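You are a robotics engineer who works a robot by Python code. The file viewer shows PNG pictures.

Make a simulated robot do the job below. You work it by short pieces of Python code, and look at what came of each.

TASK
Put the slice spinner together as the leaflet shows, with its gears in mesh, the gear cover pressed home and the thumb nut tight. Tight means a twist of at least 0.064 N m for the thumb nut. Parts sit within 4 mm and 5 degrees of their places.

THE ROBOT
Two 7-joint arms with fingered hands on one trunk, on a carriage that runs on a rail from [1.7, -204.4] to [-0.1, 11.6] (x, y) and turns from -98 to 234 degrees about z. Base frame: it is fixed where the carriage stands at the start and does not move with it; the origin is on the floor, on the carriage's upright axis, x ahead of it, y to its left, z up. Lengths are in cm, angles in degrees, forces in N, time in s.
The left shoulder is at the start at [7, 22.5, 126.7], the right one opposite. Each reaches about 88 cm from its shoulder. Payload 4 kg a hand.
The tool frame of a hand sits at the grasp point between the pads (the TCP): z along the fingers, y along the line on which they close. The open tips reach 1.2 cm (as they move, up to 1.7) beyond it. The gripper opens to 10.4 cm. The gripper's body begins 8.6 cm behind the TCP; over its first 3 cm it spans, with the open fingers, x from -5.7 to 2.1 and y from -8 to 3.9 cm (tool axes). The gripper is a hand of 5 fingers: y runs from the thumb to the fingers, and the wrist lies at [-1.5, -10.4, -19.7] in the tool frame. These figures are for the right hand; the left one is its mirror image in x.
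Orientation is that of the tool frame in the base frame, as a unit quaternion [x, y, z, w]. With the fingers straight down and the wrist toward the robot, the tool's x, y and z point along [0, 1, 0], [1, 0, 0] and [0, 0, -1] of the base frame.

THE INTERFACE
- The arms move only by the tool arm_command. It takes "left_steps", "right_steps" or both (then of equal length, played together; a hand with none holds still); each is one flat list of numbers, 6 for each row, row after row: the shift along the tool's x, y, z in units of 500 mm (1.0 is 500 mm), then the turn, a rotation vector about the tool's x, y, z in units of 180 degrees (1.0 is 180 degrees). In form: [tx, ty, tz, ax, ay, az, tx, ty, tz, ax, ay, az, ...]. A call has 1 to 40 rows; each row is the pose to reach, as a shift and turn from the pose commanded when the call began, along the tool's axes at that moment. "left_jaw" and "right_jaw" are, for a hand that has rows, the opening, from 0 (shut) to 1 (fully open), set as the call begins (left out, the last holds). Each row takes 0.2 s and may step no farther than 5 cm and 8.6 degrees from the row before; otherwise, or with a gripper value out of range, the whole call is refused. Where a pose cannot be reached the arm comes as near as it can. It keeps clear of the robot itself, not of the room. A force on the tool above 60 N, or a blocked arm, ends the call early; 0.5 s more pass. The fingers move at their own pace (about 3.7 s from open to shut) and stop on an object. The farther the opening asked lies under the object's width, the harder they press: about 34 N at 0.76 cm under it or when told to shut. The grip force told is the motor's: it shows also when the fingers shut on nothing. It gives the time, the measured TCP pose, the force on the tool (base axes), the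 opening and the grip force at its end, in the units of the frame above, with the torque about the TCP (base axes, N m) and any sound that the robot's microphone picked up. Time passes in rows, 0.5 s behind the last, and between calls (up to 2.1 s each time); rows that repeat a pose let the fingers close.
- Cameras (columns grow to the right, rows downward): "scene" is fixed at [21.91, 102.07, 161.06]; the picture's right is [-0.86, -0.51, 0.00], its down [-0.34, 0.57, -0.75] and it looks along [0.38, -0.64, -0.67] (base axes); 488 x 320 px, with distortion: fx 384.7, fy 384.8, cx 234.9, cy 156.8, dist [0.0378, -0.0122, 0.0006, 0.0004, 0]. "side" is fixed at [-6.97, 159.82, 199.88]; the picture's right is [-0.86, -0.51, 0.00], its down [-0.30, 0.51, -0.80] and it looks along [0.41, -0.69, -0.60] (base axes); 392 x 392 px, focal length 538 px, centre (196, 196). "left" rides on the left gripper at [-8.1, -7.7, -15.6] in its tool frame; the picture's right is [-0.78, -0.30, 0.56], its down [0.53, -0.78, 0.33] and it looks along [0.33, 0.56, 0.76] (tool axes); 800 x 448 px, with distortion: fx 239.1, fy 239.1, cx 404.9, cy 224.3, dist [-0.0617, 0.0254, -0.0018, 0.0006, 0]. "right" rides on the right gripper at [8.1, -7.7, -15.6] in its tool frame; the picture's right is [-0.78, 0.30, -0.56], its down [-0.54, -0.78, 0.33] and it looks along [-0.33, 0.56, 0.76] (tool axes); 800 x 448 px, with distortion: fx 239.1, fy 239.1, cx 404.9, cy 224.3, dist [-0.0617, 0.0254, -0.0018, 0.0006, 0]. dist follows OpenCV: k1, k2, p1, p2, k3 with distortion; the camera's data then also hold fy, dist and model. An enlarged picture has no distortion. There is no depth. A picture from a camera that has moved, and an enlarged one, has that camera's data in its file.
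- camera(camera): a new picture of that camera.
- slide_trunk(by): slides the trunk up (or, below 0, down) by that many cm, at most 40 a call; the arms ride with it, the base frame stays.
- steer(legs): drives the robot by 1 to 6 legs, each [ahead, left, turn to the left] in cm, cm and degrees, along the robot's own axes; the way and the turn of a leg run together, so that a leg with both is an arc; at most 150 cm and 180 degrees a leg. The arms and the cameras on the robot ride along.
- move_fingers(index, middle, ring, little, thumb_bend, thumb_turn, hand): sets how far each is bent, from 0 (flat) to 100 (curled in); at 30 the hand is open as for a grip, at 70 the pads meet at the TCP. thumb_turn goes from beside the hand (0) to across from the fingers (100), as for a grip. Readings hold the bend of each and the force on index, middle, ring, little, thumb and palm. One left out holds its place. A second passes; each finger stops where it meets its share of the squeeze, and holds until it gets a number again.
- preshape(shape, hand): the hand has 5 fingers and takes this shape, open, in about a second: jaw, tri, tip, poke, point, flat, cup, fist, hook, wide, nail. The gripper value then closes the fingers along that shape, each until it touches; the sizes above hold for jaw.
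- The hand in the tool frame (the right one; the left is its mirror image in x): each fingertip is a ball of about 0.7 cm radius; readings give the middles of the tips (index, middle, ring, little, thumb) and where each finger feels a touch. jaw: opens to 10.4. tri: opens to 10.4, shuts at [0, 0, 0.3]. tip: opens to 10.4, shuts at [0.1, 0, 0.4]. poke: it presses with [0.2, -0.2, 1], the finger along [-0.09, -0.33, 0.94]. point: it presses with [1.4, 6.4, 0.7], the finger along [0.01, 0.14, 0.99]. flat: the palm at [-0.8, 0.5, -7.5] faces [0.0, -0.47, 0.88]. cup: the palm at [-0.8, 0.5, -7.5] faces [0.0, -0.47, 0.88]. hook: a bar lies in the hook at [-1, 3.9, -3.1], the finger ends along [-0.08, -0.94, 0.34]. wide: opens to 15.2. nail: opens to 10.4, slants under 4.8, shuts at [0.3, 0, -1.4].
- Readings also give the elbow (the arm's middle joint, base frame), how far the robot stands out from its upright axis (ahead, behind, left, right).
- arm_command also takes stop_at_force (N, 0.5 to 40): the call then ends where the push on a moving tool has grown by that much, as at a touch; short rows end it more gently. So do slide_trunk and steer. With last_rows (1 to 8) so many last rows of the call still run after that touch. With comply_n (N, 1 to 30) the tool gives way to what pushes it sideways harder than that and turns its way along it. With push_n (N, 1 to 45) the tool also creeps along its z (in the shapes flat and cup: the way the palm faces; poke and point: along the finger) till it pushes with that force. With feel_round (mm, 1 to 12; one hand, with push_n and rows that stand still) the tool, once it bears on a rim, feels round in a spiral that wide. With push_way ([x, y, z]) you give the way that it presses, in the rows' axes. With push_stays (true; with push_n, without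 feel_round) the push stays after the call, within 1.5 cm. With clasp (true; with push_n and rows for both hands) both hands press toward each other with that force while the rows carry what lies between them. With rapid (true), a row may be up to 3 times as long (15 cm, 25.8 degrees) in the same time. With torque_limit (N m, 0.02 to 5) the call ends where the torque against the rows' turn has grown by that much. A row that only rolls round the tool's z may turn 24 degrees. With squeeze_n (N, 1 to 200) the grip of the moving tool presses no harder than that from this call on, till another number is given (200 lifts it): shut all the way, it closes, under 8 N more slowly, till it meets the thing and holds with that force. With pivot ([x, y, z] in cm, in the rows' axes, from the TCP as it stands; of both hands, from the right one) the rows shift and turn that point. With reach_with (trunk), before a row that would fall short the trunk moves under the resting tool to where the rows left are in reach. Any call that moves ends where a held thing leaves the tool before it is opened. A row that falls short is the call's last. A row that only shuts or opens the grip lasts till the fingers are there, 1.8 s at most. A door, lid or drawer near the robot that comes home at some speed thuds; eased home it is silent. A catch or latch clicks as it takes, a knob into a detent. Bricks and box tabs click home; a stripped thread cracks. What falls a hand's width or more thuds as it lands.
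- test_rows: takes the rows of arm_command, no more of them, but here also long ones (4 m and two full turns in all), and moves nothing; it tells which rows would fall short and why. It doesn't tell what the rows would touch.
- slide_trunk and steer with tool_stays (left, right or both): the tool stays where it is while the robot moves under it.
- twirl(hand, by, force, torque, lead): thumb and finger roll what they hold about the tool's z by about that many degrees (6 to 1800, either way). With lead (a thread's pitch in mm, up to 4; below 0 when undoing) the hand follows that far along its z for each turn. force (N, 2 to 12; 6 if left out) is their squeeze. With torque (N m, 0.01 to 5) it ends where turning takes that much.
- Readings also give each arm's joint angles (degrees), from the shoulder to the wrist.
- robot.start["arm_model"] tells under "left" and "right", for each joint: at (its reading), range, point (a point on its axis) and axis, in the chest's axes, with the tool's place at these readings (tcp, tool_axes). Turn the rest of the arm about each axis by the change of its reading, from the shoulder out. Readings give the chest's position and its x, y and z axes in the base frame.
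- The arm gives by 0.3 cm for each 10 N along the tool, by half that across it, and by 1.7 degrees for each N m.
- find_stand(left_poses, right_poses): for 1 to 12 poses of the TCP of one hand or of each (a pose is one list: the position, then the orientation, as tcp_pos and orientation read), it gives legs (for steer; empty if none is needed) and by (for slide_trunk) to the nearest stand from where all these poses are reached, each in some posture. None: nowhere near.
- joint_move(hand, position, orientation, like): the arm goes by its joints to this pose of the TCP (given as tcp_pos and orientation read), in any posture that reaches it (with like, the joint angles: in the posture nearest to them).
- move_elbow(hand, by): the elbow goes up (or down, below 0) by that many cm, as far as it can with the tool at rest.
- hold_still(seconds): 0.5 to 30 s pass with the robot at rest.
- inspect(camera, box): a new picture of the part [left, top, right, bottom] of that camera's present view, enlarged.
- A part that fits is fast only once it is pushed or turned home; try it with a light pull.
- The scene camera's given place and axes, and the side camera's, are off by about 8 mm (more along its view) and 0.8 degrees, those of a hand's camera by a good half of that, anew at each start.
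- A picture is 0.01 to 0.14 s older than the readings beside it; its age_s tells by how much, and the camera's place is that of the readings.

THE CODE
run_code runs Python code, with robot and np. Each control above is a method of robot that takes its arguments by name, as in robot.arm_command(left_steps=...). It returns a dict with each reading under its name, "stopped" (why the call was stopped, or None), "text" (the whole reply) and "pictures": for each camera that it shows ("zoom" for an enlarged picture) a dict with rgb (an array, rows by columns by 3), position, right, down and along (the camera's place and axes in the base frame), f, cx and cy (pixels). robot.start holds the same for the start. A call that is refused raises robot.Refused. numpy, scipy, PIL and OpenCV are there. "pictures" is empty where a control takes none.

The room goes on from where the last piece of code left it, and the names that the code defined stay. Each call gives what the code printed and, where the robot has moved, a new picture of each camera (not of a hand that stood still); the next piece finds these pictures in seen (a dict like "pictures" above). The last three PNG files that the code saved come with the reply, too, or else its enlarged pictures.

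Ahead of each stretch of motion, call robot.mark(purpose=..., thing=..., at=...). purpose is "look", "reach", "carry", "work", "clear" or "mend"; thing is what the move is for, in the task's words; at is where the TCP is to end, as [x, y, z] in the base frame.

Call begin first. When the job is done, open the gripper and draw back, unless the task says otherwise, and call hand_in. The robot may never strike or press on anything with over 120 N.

Request:
begin()

```text
The code runs in /workdir/runs/start0.
time_s: 0.0
left_tcp_pos: [39.56, 48.44, 113.69]
left_orientation: [0.707, 0.707, 0.001, 0.0]
left_ft_force: [0.2, 0.0, 0.3]
left_moment: [-0.02, 0.02, 0.0]
left_finger_gap: 10.38
left_grip_force: 0.1
left_shape: jaw
left_bend: [30.0, 30.0, 30.0, 30.0, 30.0, 97.0]
left_finger forces: [0.0, 0.0, 0.0, 0.0, 0.0, 0.0]
left_fingertips: [[-0.63, 5.8, 0.26], [1.11, 5.86, 0.36], [2.77, 5.97, -0.03], [4.28, 5.68, -1.86], [0.0, -5.91, 0.15]]
left_joint angles: [-20.5, 65.4, 52.8, 121.4, 75.3, -90.7, 11.0]
left_elbow: [3.78, 54.16, 114.41]
right_tcp_pos: [44.69, 6.12, 118.77]
right_orientation: [0.708, 0.706, 0.0, 0.0]
right_ft_force: [1.4, -0.2, 0.4]
right_moment: [-0.01, 0.02, -0.03]
right_finger_gap: 10.38
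right_grip_force: 0.0
right_shape: jaw
right_bend: [30.0, 30.0, 30.0, 30.0, 30.0, 97.0]
right_finger forces: [0.0, 0.1, 0.0, 0.1, 0.0, 0.0]
right_fingertips: [[0.6, 5.86, 0.26], [-1.13, 6.0, 0.45], [-2.74, 5.85, -0.02], [-4.24, 5.72, -1.89], [-0.02, -5.96, 0.17]]
right_joint angles: [107.6, 10.9, -84.5, 111.9, -107.2, 98.5, -81.1]
right_elbow: [39.22, -26.89, 137.38]
trunk travel left (down, up): [-76.2, 17.8]
robot x, y, heading: [0.08, 0.06, -0.1]
stands out: [52.3, 22.8, 60.7, 226.5]
chest position: [0.01, -0.01, 126.73]
chest axes: [[1.0, 0.0, 0.0], [0.0, 1.0, 0.0], [0.0, 0.0, 1.0]]
at 0 s; pictures: scene, right, left, side
```

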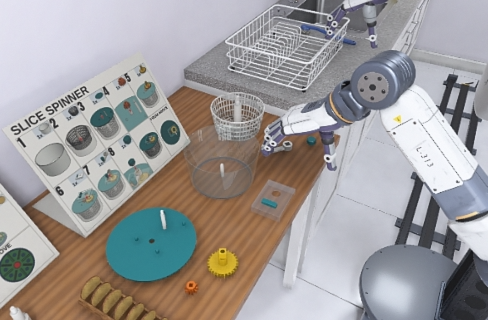

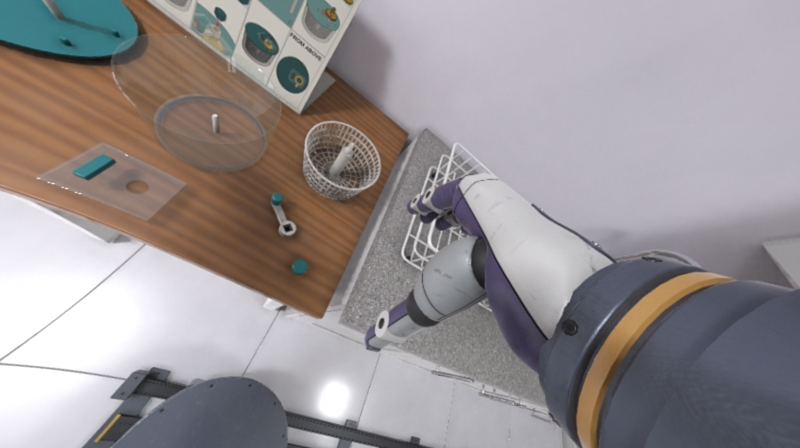

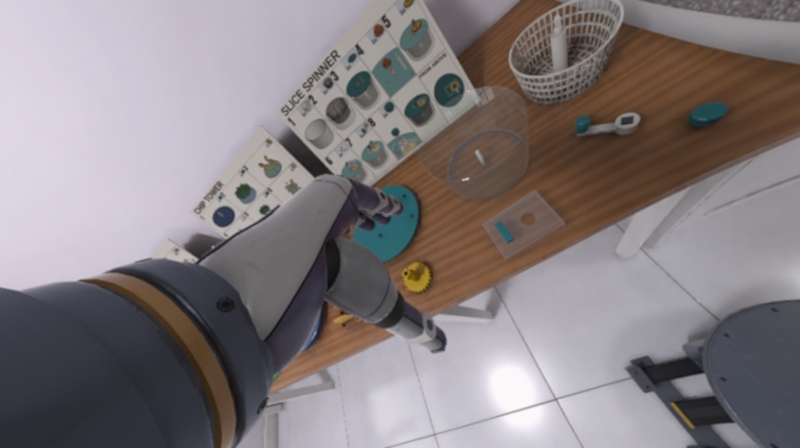

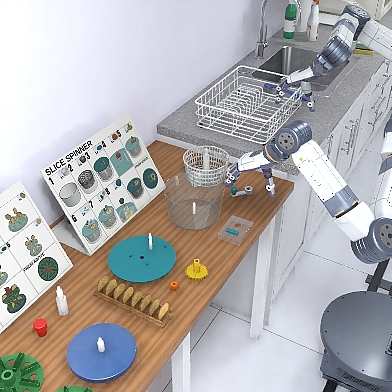

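```python
from PIL import Image
import json
def save(p,name):
    Image.fromarray(p['rgb']).save(name)
r=robot.inspect(camera='scene',box=[0,50,200,240]); 
print(r['text']); z=r['pictures']['zoom']; print({k:(v if k!='rgb' else v.shape) for k,v in z.items()})
save(z,'a.png')
r=robot.inspect(camera='left',box=[270,0,490,190]); z=r['pictures']['zoom'];save(z,'b.png')
print(robot.start.keys())
print(robot.start['arm_model'])
```

```text
1.69 times; it has an f, cx and cy of its own
{'position': array([ 21.91, 102.07, 161.06]), 'right': array([-0.8616, -0.5077,  0.    ]), 'down': array([-0.3376,  0.573 , -0.7468]), 'along': array([ 0.3791, -0.6434, -0.6651]), 'f': 651.7, 'cx': 426.5, 'cy': 180.3, 'age_s': 0.036, 'rgb': (321, 488, 3)}
dict_keys(['stopped', 'text', 'time_s', 'left_tcp_pos', 'left_orientation', 'left_ft_force', 'left_moment', 'left_finger_gap', 'left_grip_force', 'left_shape', 'left_bend', 'left_finger forces', 'left_fingertips', 'left_joint angles', 'left_elbow', 'right_tcp_pos', 'right_orientation', 'right_ft_force', 'right_moment', 'right_finger_gap', 'right_grip_force', 'right_shape', 'right_bend', 'right_finger forces', 'right_fingertips', 'right_joint angles', 'right_elbow', 'trunk travel left (down, up)', 'robot x, y, heading', 'stands out', 'chest position', 'chest axes', 'pictures', 'arm_model'])
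{'left': {'at': [-20.53, 65.41, 52.77, 121.4, 75.31, -90.7, 10.96], 'range': [[-66.0, 170.0], [-23.0, 147.0], [-147.0, 147.0], [2.0, 144.0], [-164.0, 164.0], [-115.0, 115.0], [-172.0, 172.0]], 'point': [[7.0, 15.5, 0.0], [7.0, 22.5, 0.0], [5.51, 31.78, -3.97], [3.68, 54.08, -12.32], [12.23, 54.02, -6.35], [29.13, 49.87, 6.73], [32.44, 49.86, 2.33]], 'axis': [[0.0, -1.0, 0.0], [0.9365, 0.0, -0.3506], [0.1459, -0.9093, 0.3897], [0.5527, -0.2517, -0.7944], [-0.7764, 0.1909, -0.6007], [-0.1528, -0.9816, -0.1145], [-0.6019, 0.0006, 0.7986]], 'slides': [False, False, False, False, False, False, False], 'tcp': [39.57, 48.36, -13.0], 'tool_axes': [[0.001, 1.0, 0.0], [1.0, -0.001, 0.0001], [0.0001, 0.0, -1.0]]}, 'right': {'at': [107.57, 10.88, -84.55, 111.91, -107.22, 98.45, -81.11], 'range': [[-66.0, 170.0], [-23.0, 147.0], [-147.0, 147.0], [2.0, 144.0], [-164.0, 164.0], [-115.0, 115.0], [-172.0, 172.0]], 'point': [[7.0, -15.5, 0.0], [7.0, -22.5, 0.0], [16.55, -24.43, 3.02], [39.13, -26.96, 10.37], [38.83, -16.57, 11.3], [34.27, 4.69, 11.87], [37.58, 4.69, 7.48]], 'axis': [[0.0, -1.0, 0.0], [0.3019, 0.0, -0.9534], [0.9362, -0.1887, 0.2964], [-0.3176, -0.0933, 0.9436], [-0.2097, 0.9774, 0.0261], [-0.7893, -0.1535, -0.5945], [0.6016, 0.0, -0.7988]], 'slides': [False, False, False, False, False, False, False], 'tcp': [44.71, 6.2, -7.86], 'tool_axes': [[0.0009, 1.0, 0.0007], [1.0, -0.0009, -0.0002], [-0.0002, 0.0007, -1.0]]}}
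at 0 s; pictures: a.png, b.png
```

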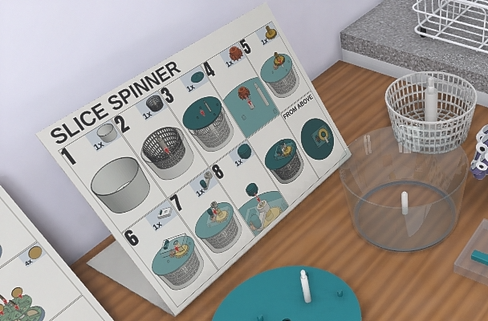

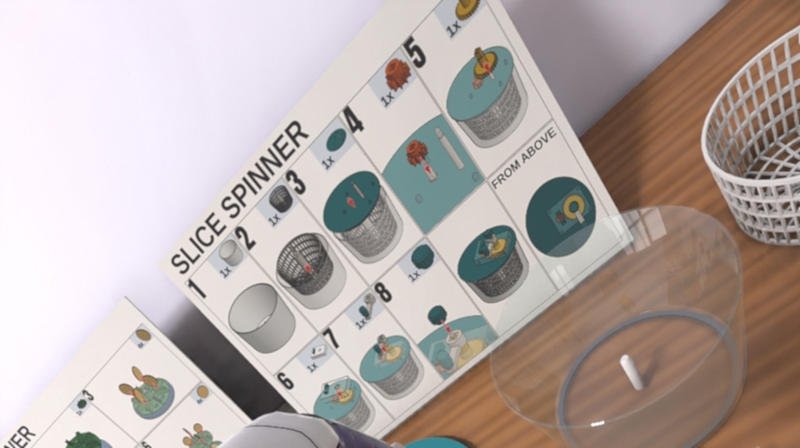

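```python
def zoom(cam,box,name=None,scale=1):
    r=robot.inspect(camera=cam,box=[int(b) for b in box]); z=r['pictures']['zoom']
    if name:
        im=Image.fromarray(z['rgb'])
        if scale!=1: im=im.resize((int(im.width*scale),int(im.height*scale)),Image.LANCZOS)
        im.save(name)
    return z
z=zoom('left',[290,70,390,150],'a.png',1.5);print(z['f'])
z=zoom('left',[360,0,450,100],'b.png',1.5);print(z['f'])
z=zoom('left',[330,110,430,185],'c.png',1.5);print(z['f'])
```

```text
1277.4
1013.6
1397.4
at 0 s; pictures: a.png, b.png, c.png
```

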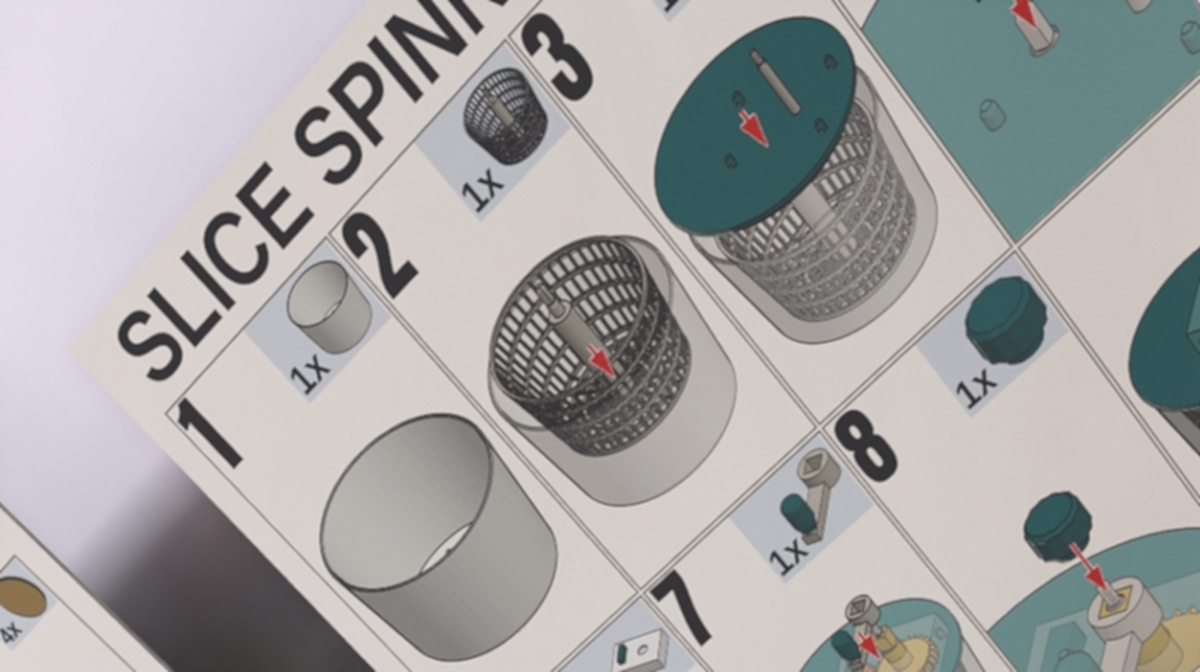

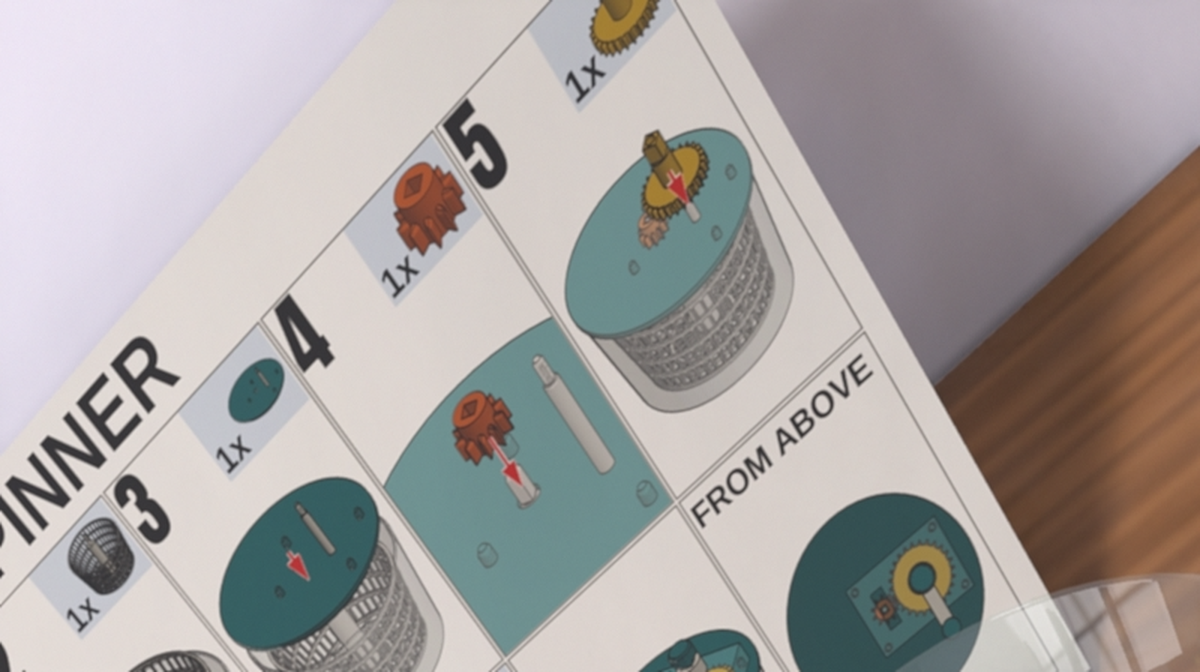

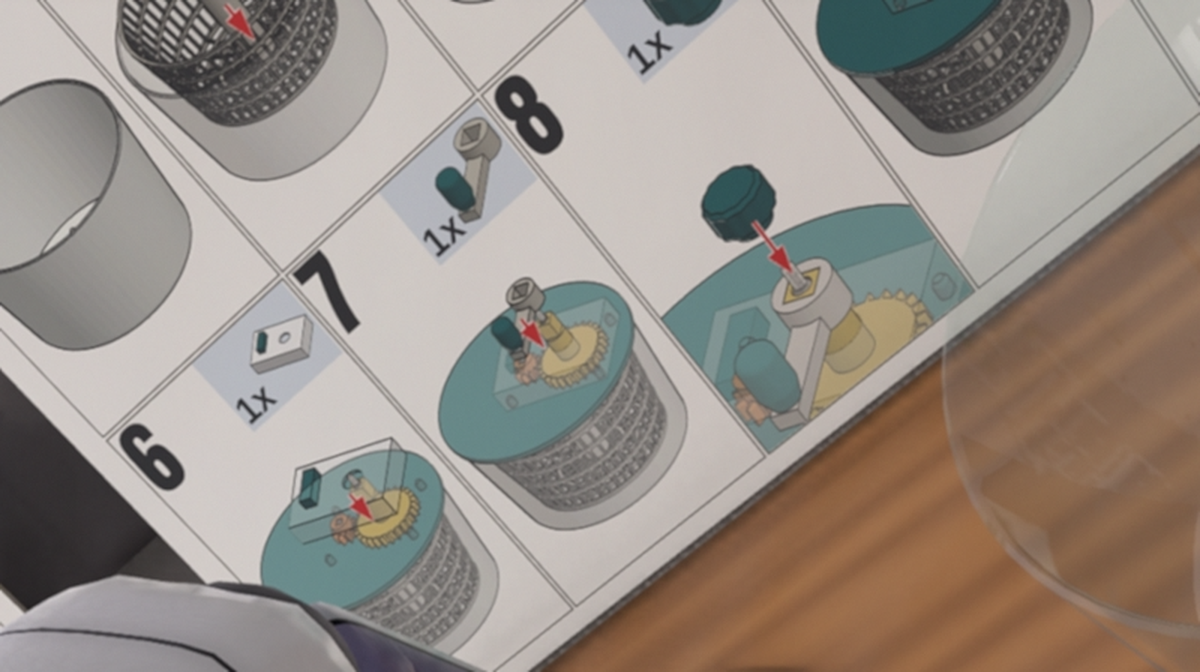

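```python
z=zoom('left',[395,60,475,135],'a.png',1.5);print(z['f'])
z=zoom('right',[230,20,320,100],'b.png',1.5);print(z['f'])
z=zoom('right',[160,0,260,60],'c.png',1.5);print(z['f'])
```

```text
1368.6
1267.3
1708.2
at 0 s; pictures: a.png, b.png, c.png
```

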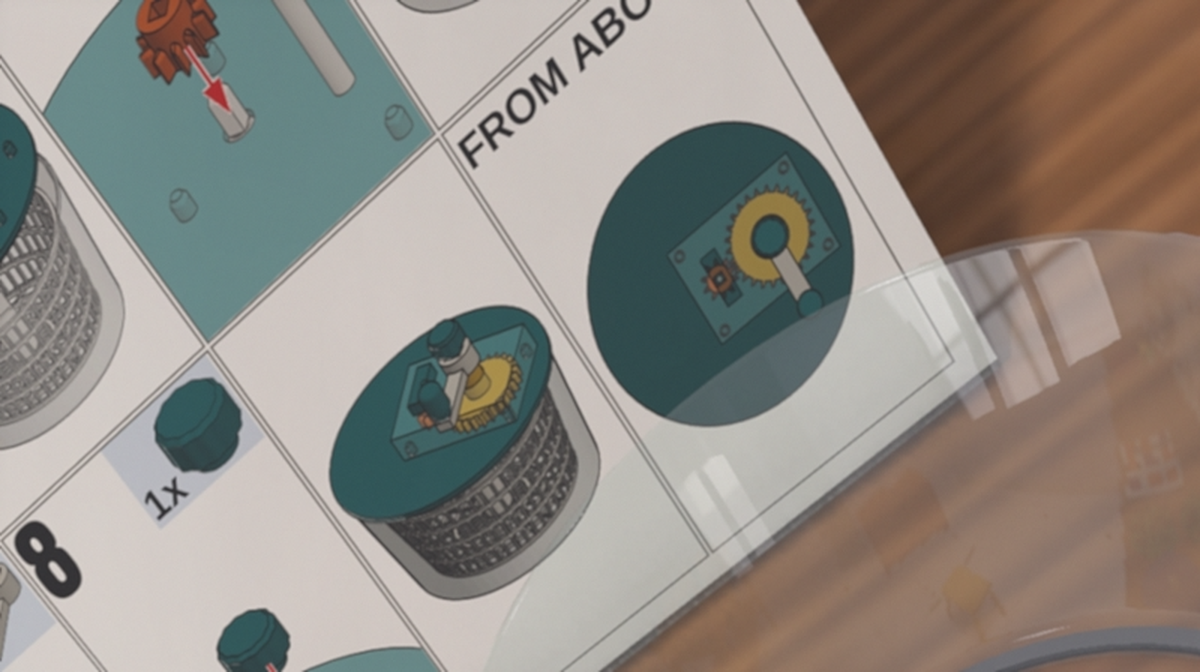

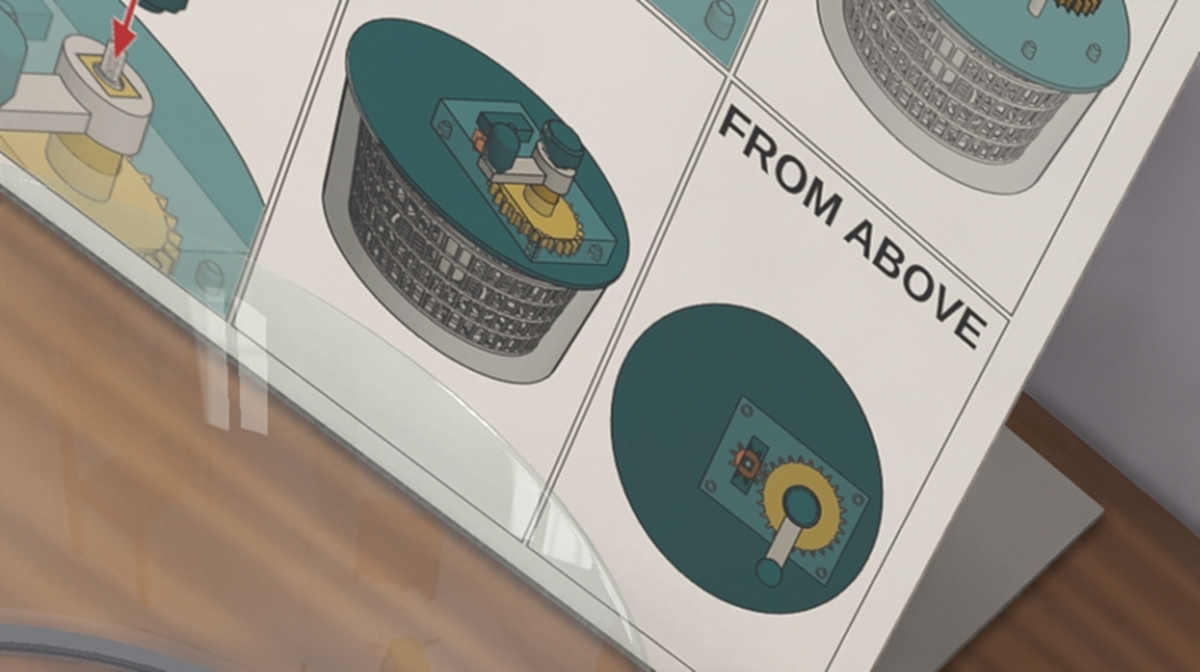

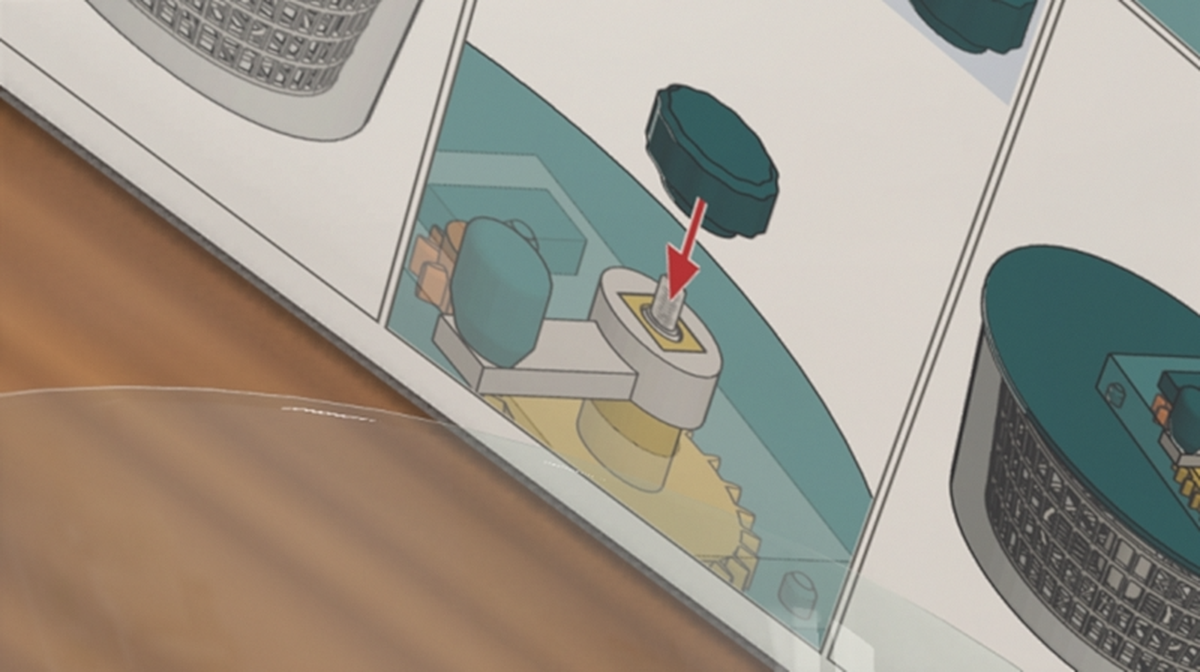

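```python
Z={}
Z['r_basket']=zoom('right',[290,110,400,210],'a.png',1.5)
Z['r_crank']=zoom('right',[250,185,330,285],'b.png',1.5)
Z['r_cover']=zoom('right',[30,135,195,225],'c.png',1.5)
```

```text
at 0 s; pictures: a.png, b.png, c.png
```

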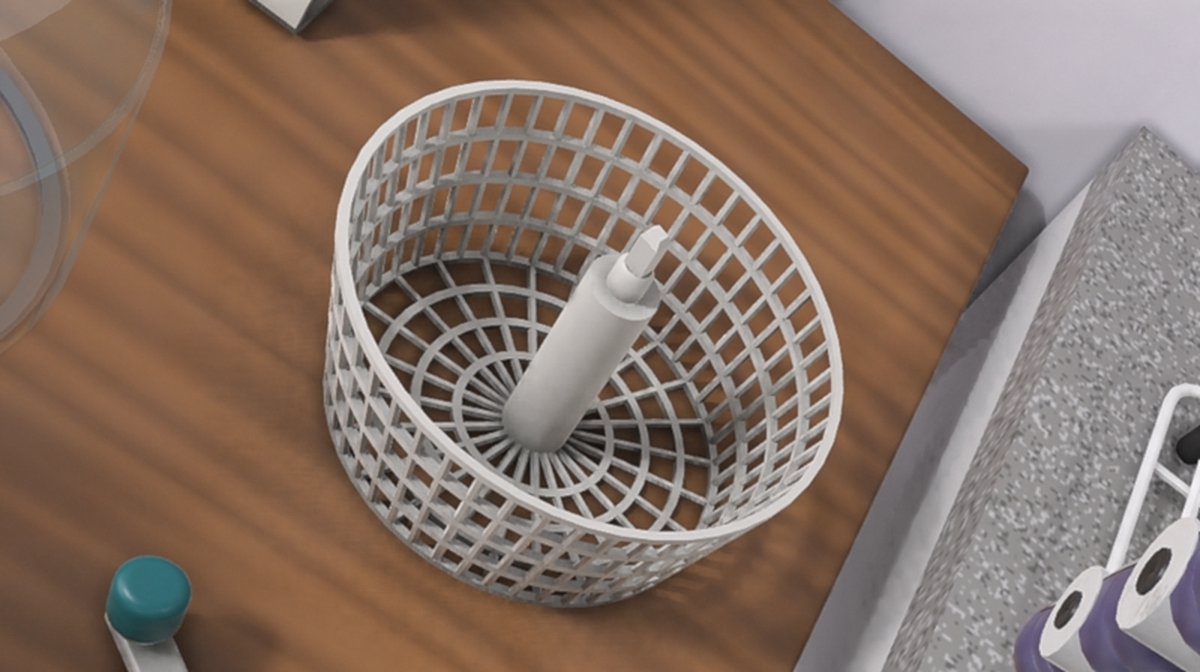

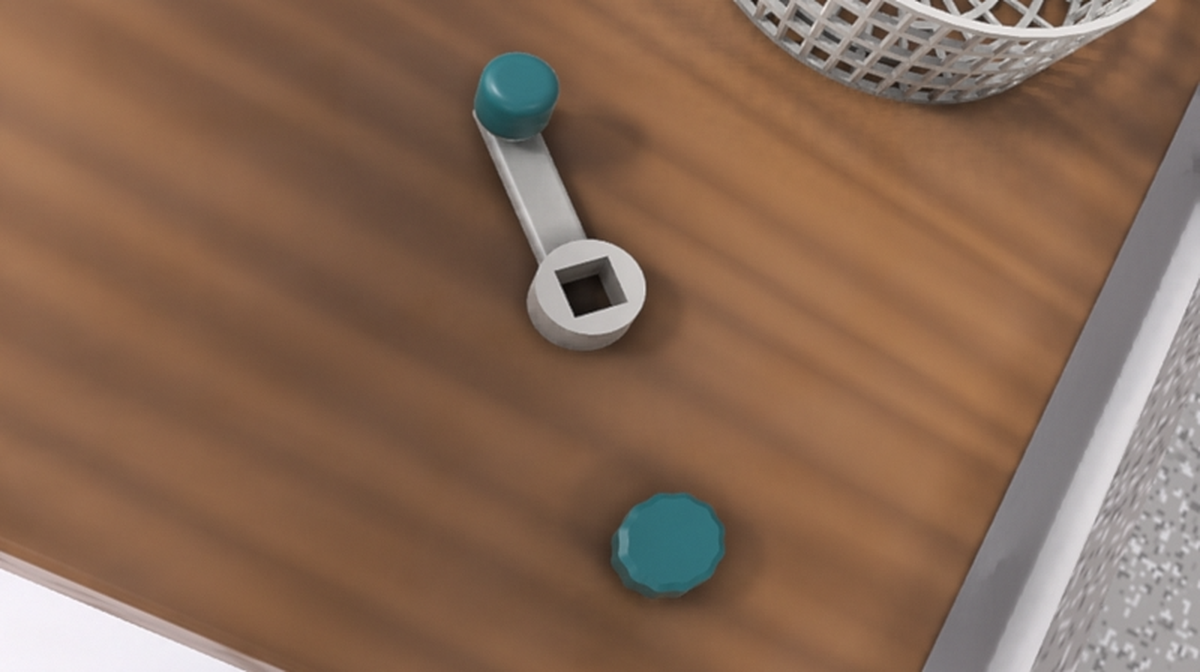

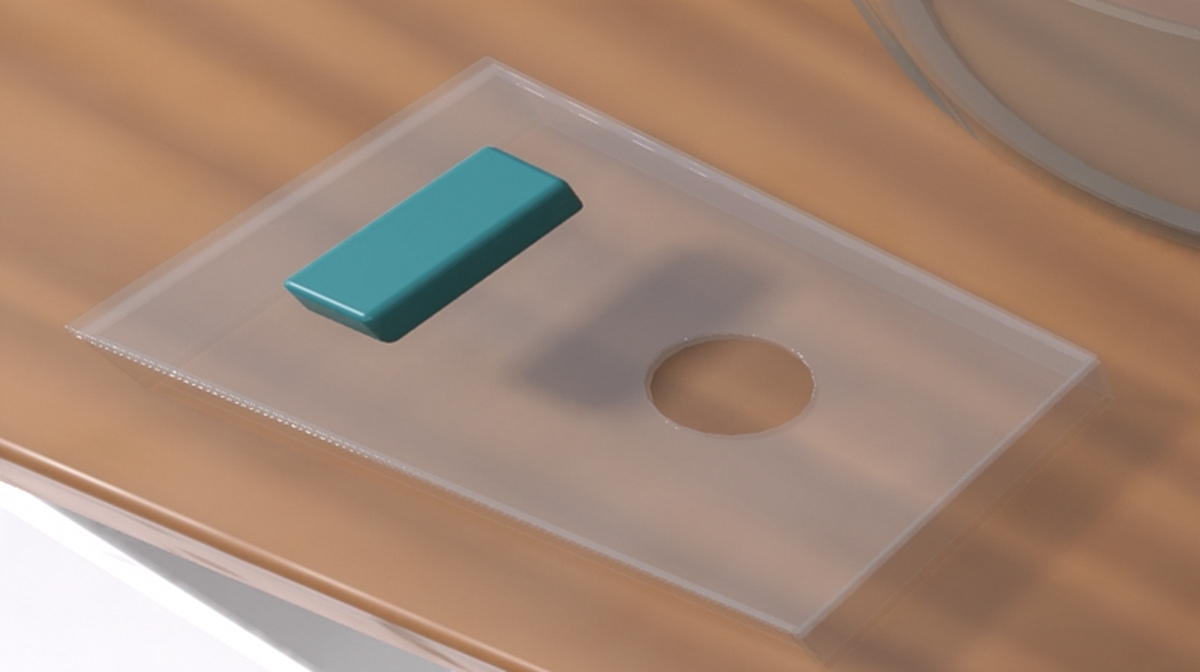

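```python
Z['l_basket']=zoom('left',[500,0,630,110],'a.png',1.5)
Z['l_crank']=zoom('left',[565,90,740,150],'b.png',1.5)
Z['l_cover']=zoom('left',[475,185,575,265],'c.png',1.5)
```

```text
at 0 s; pictures: a.png, b.png, c.png
```

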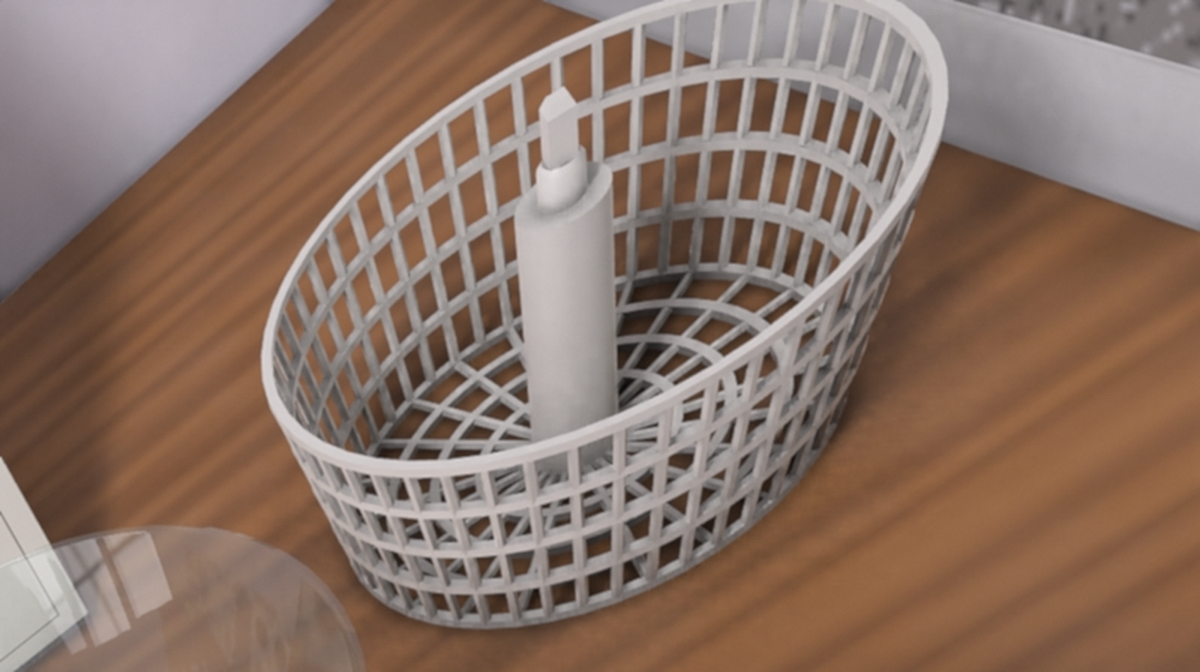

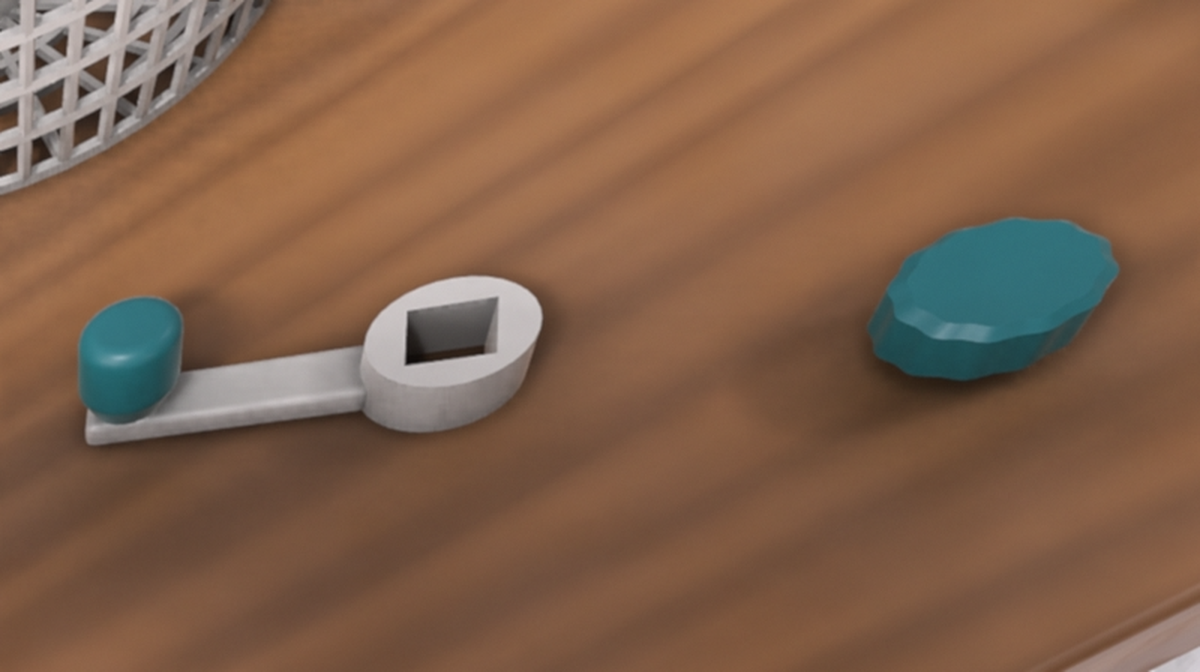

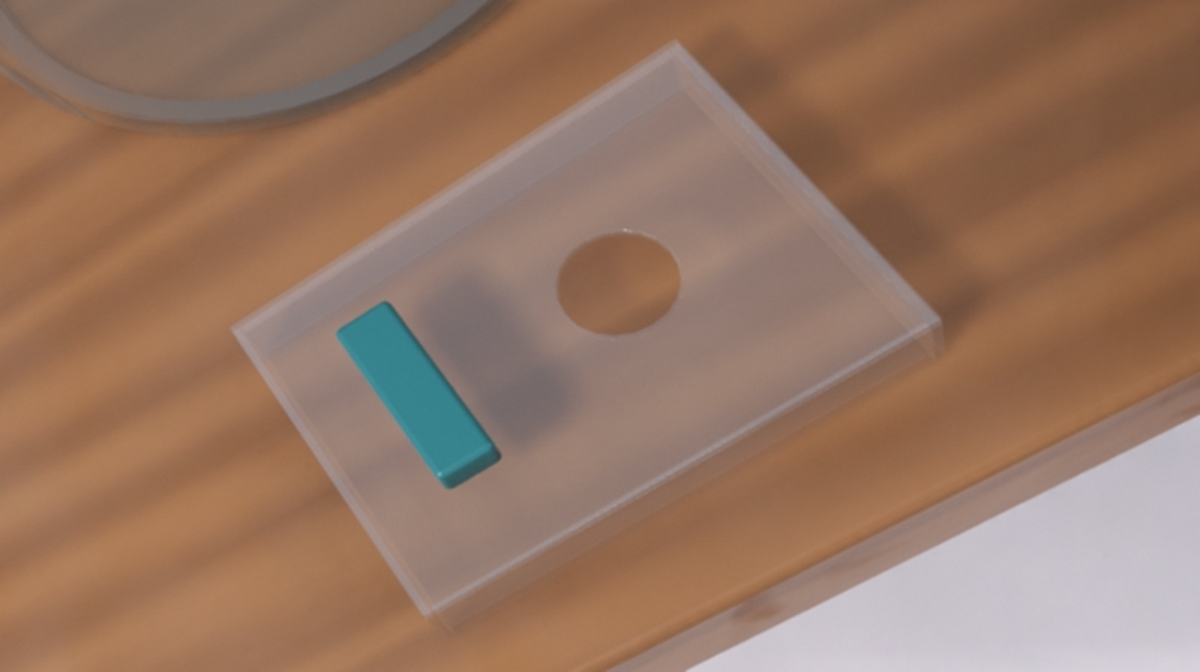

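```python
Z['s_lid']=zoom('scene',[100,200,205,290],'a.png',2)
Z['s_gears']=zoom('scene',[175,240,250,300],'b.png',2)
Z['l_gear']=zoom('left',[380,250,450,305],'c.png',1.5)
```

```text
at 0 s; pictures: a.png, b.png, c.png
```

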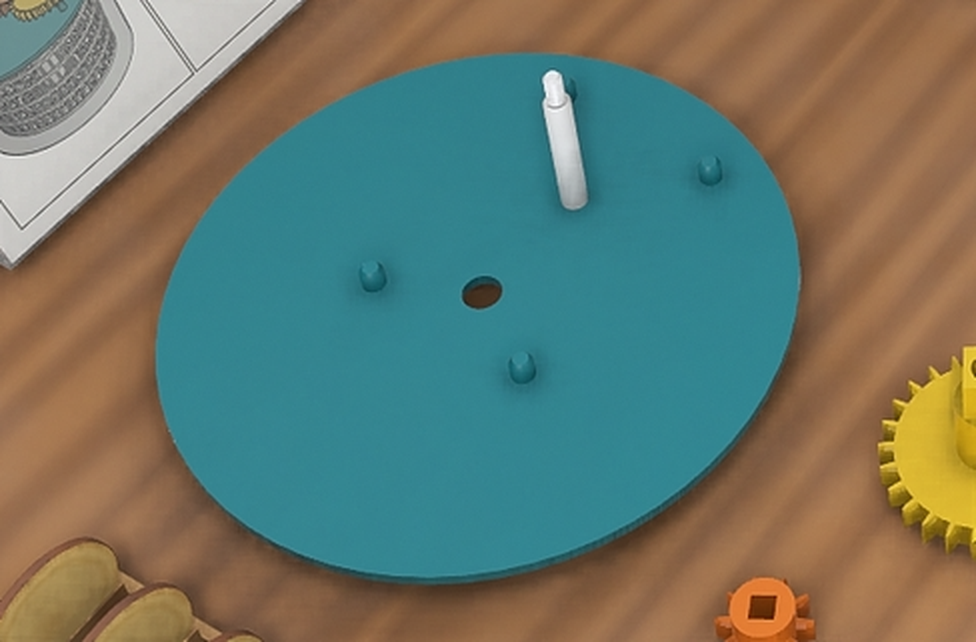

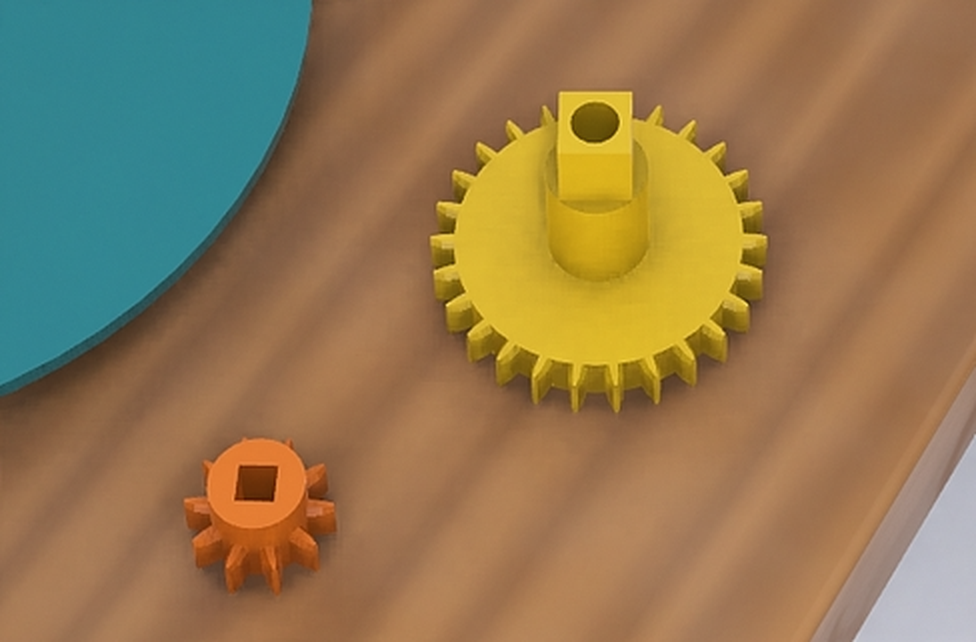

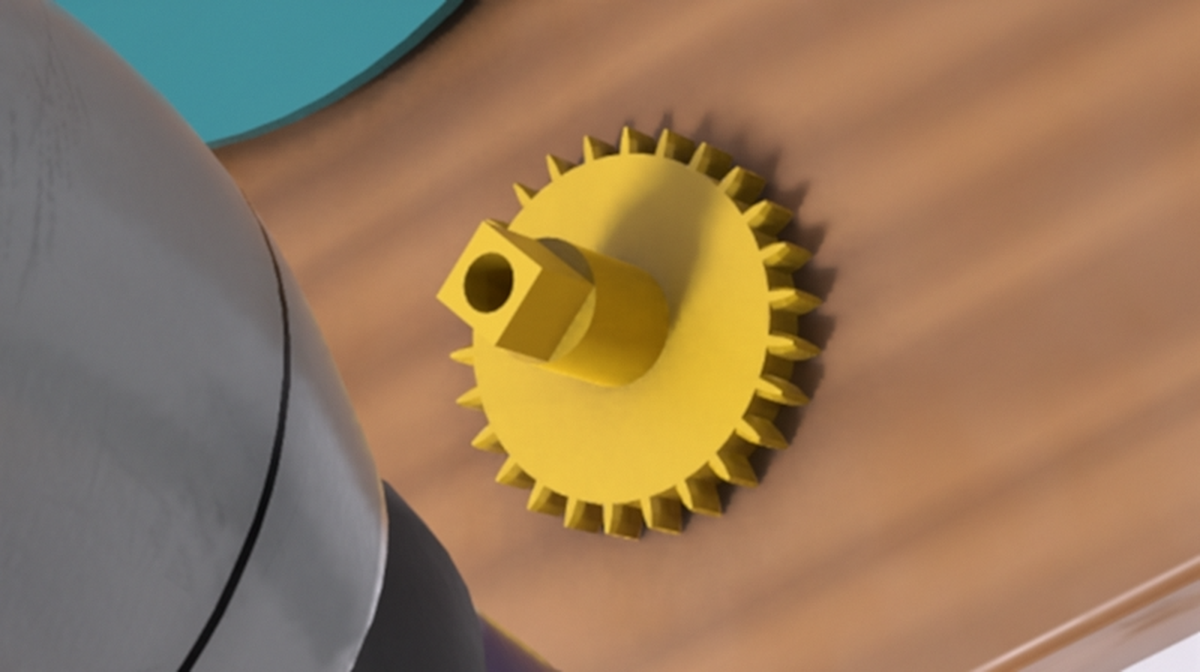

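```python
Z['r_bowl']=zoom('right',[100,25,295,180],'a.png',1.5)
Z['l_bowl']=zoom('left',[410,80,540,205],'b.png',1.5)
Z['s_bowl']=zoom('scene',[178,120,268,205],'c.png',2)
```

```text
at 0 s; pictures: a.png, b.png, c.png
```

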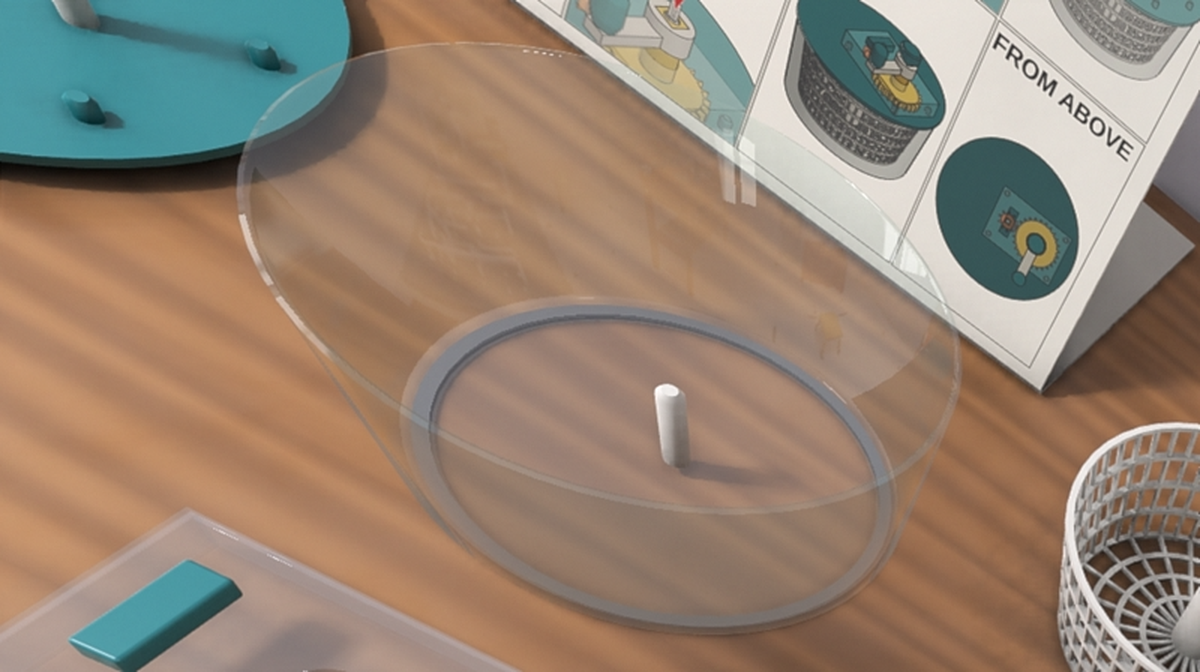

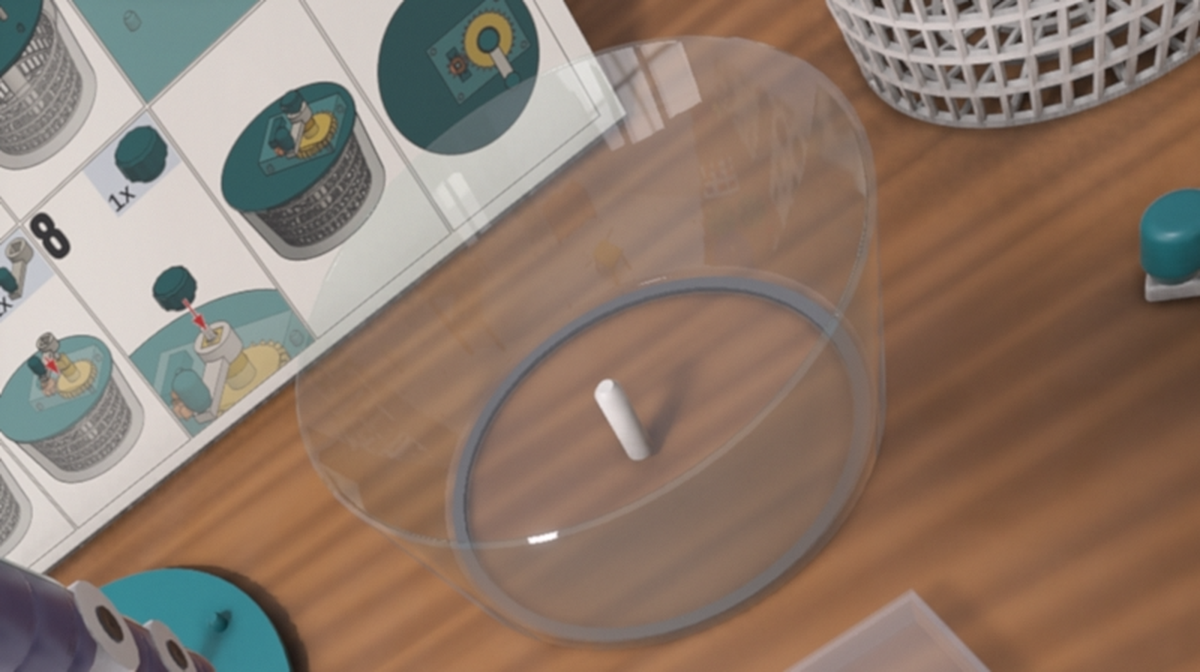

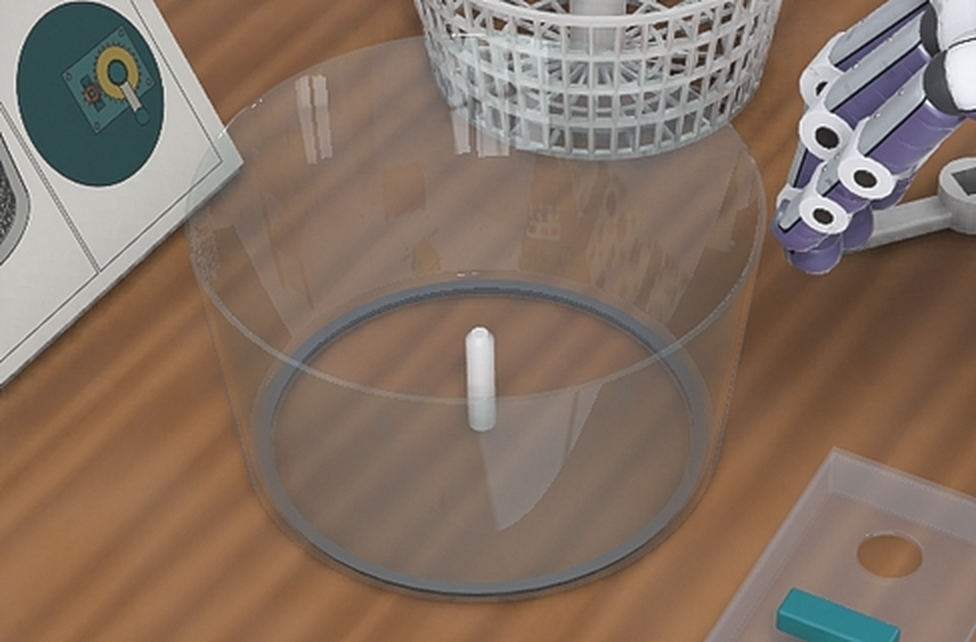

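```python
Z['r_lid']=zoom('right',[0,0,145,70],'a.png',1.5)
Z['s_basket']=zoom('scene',[203,85,273,145],'b.png',2)
Z['s_cover']=zoom('scene',[243,170,305,225],'c.png',2)
```

```text
at 0 s; pictures: a.png, b.png, c.png
```

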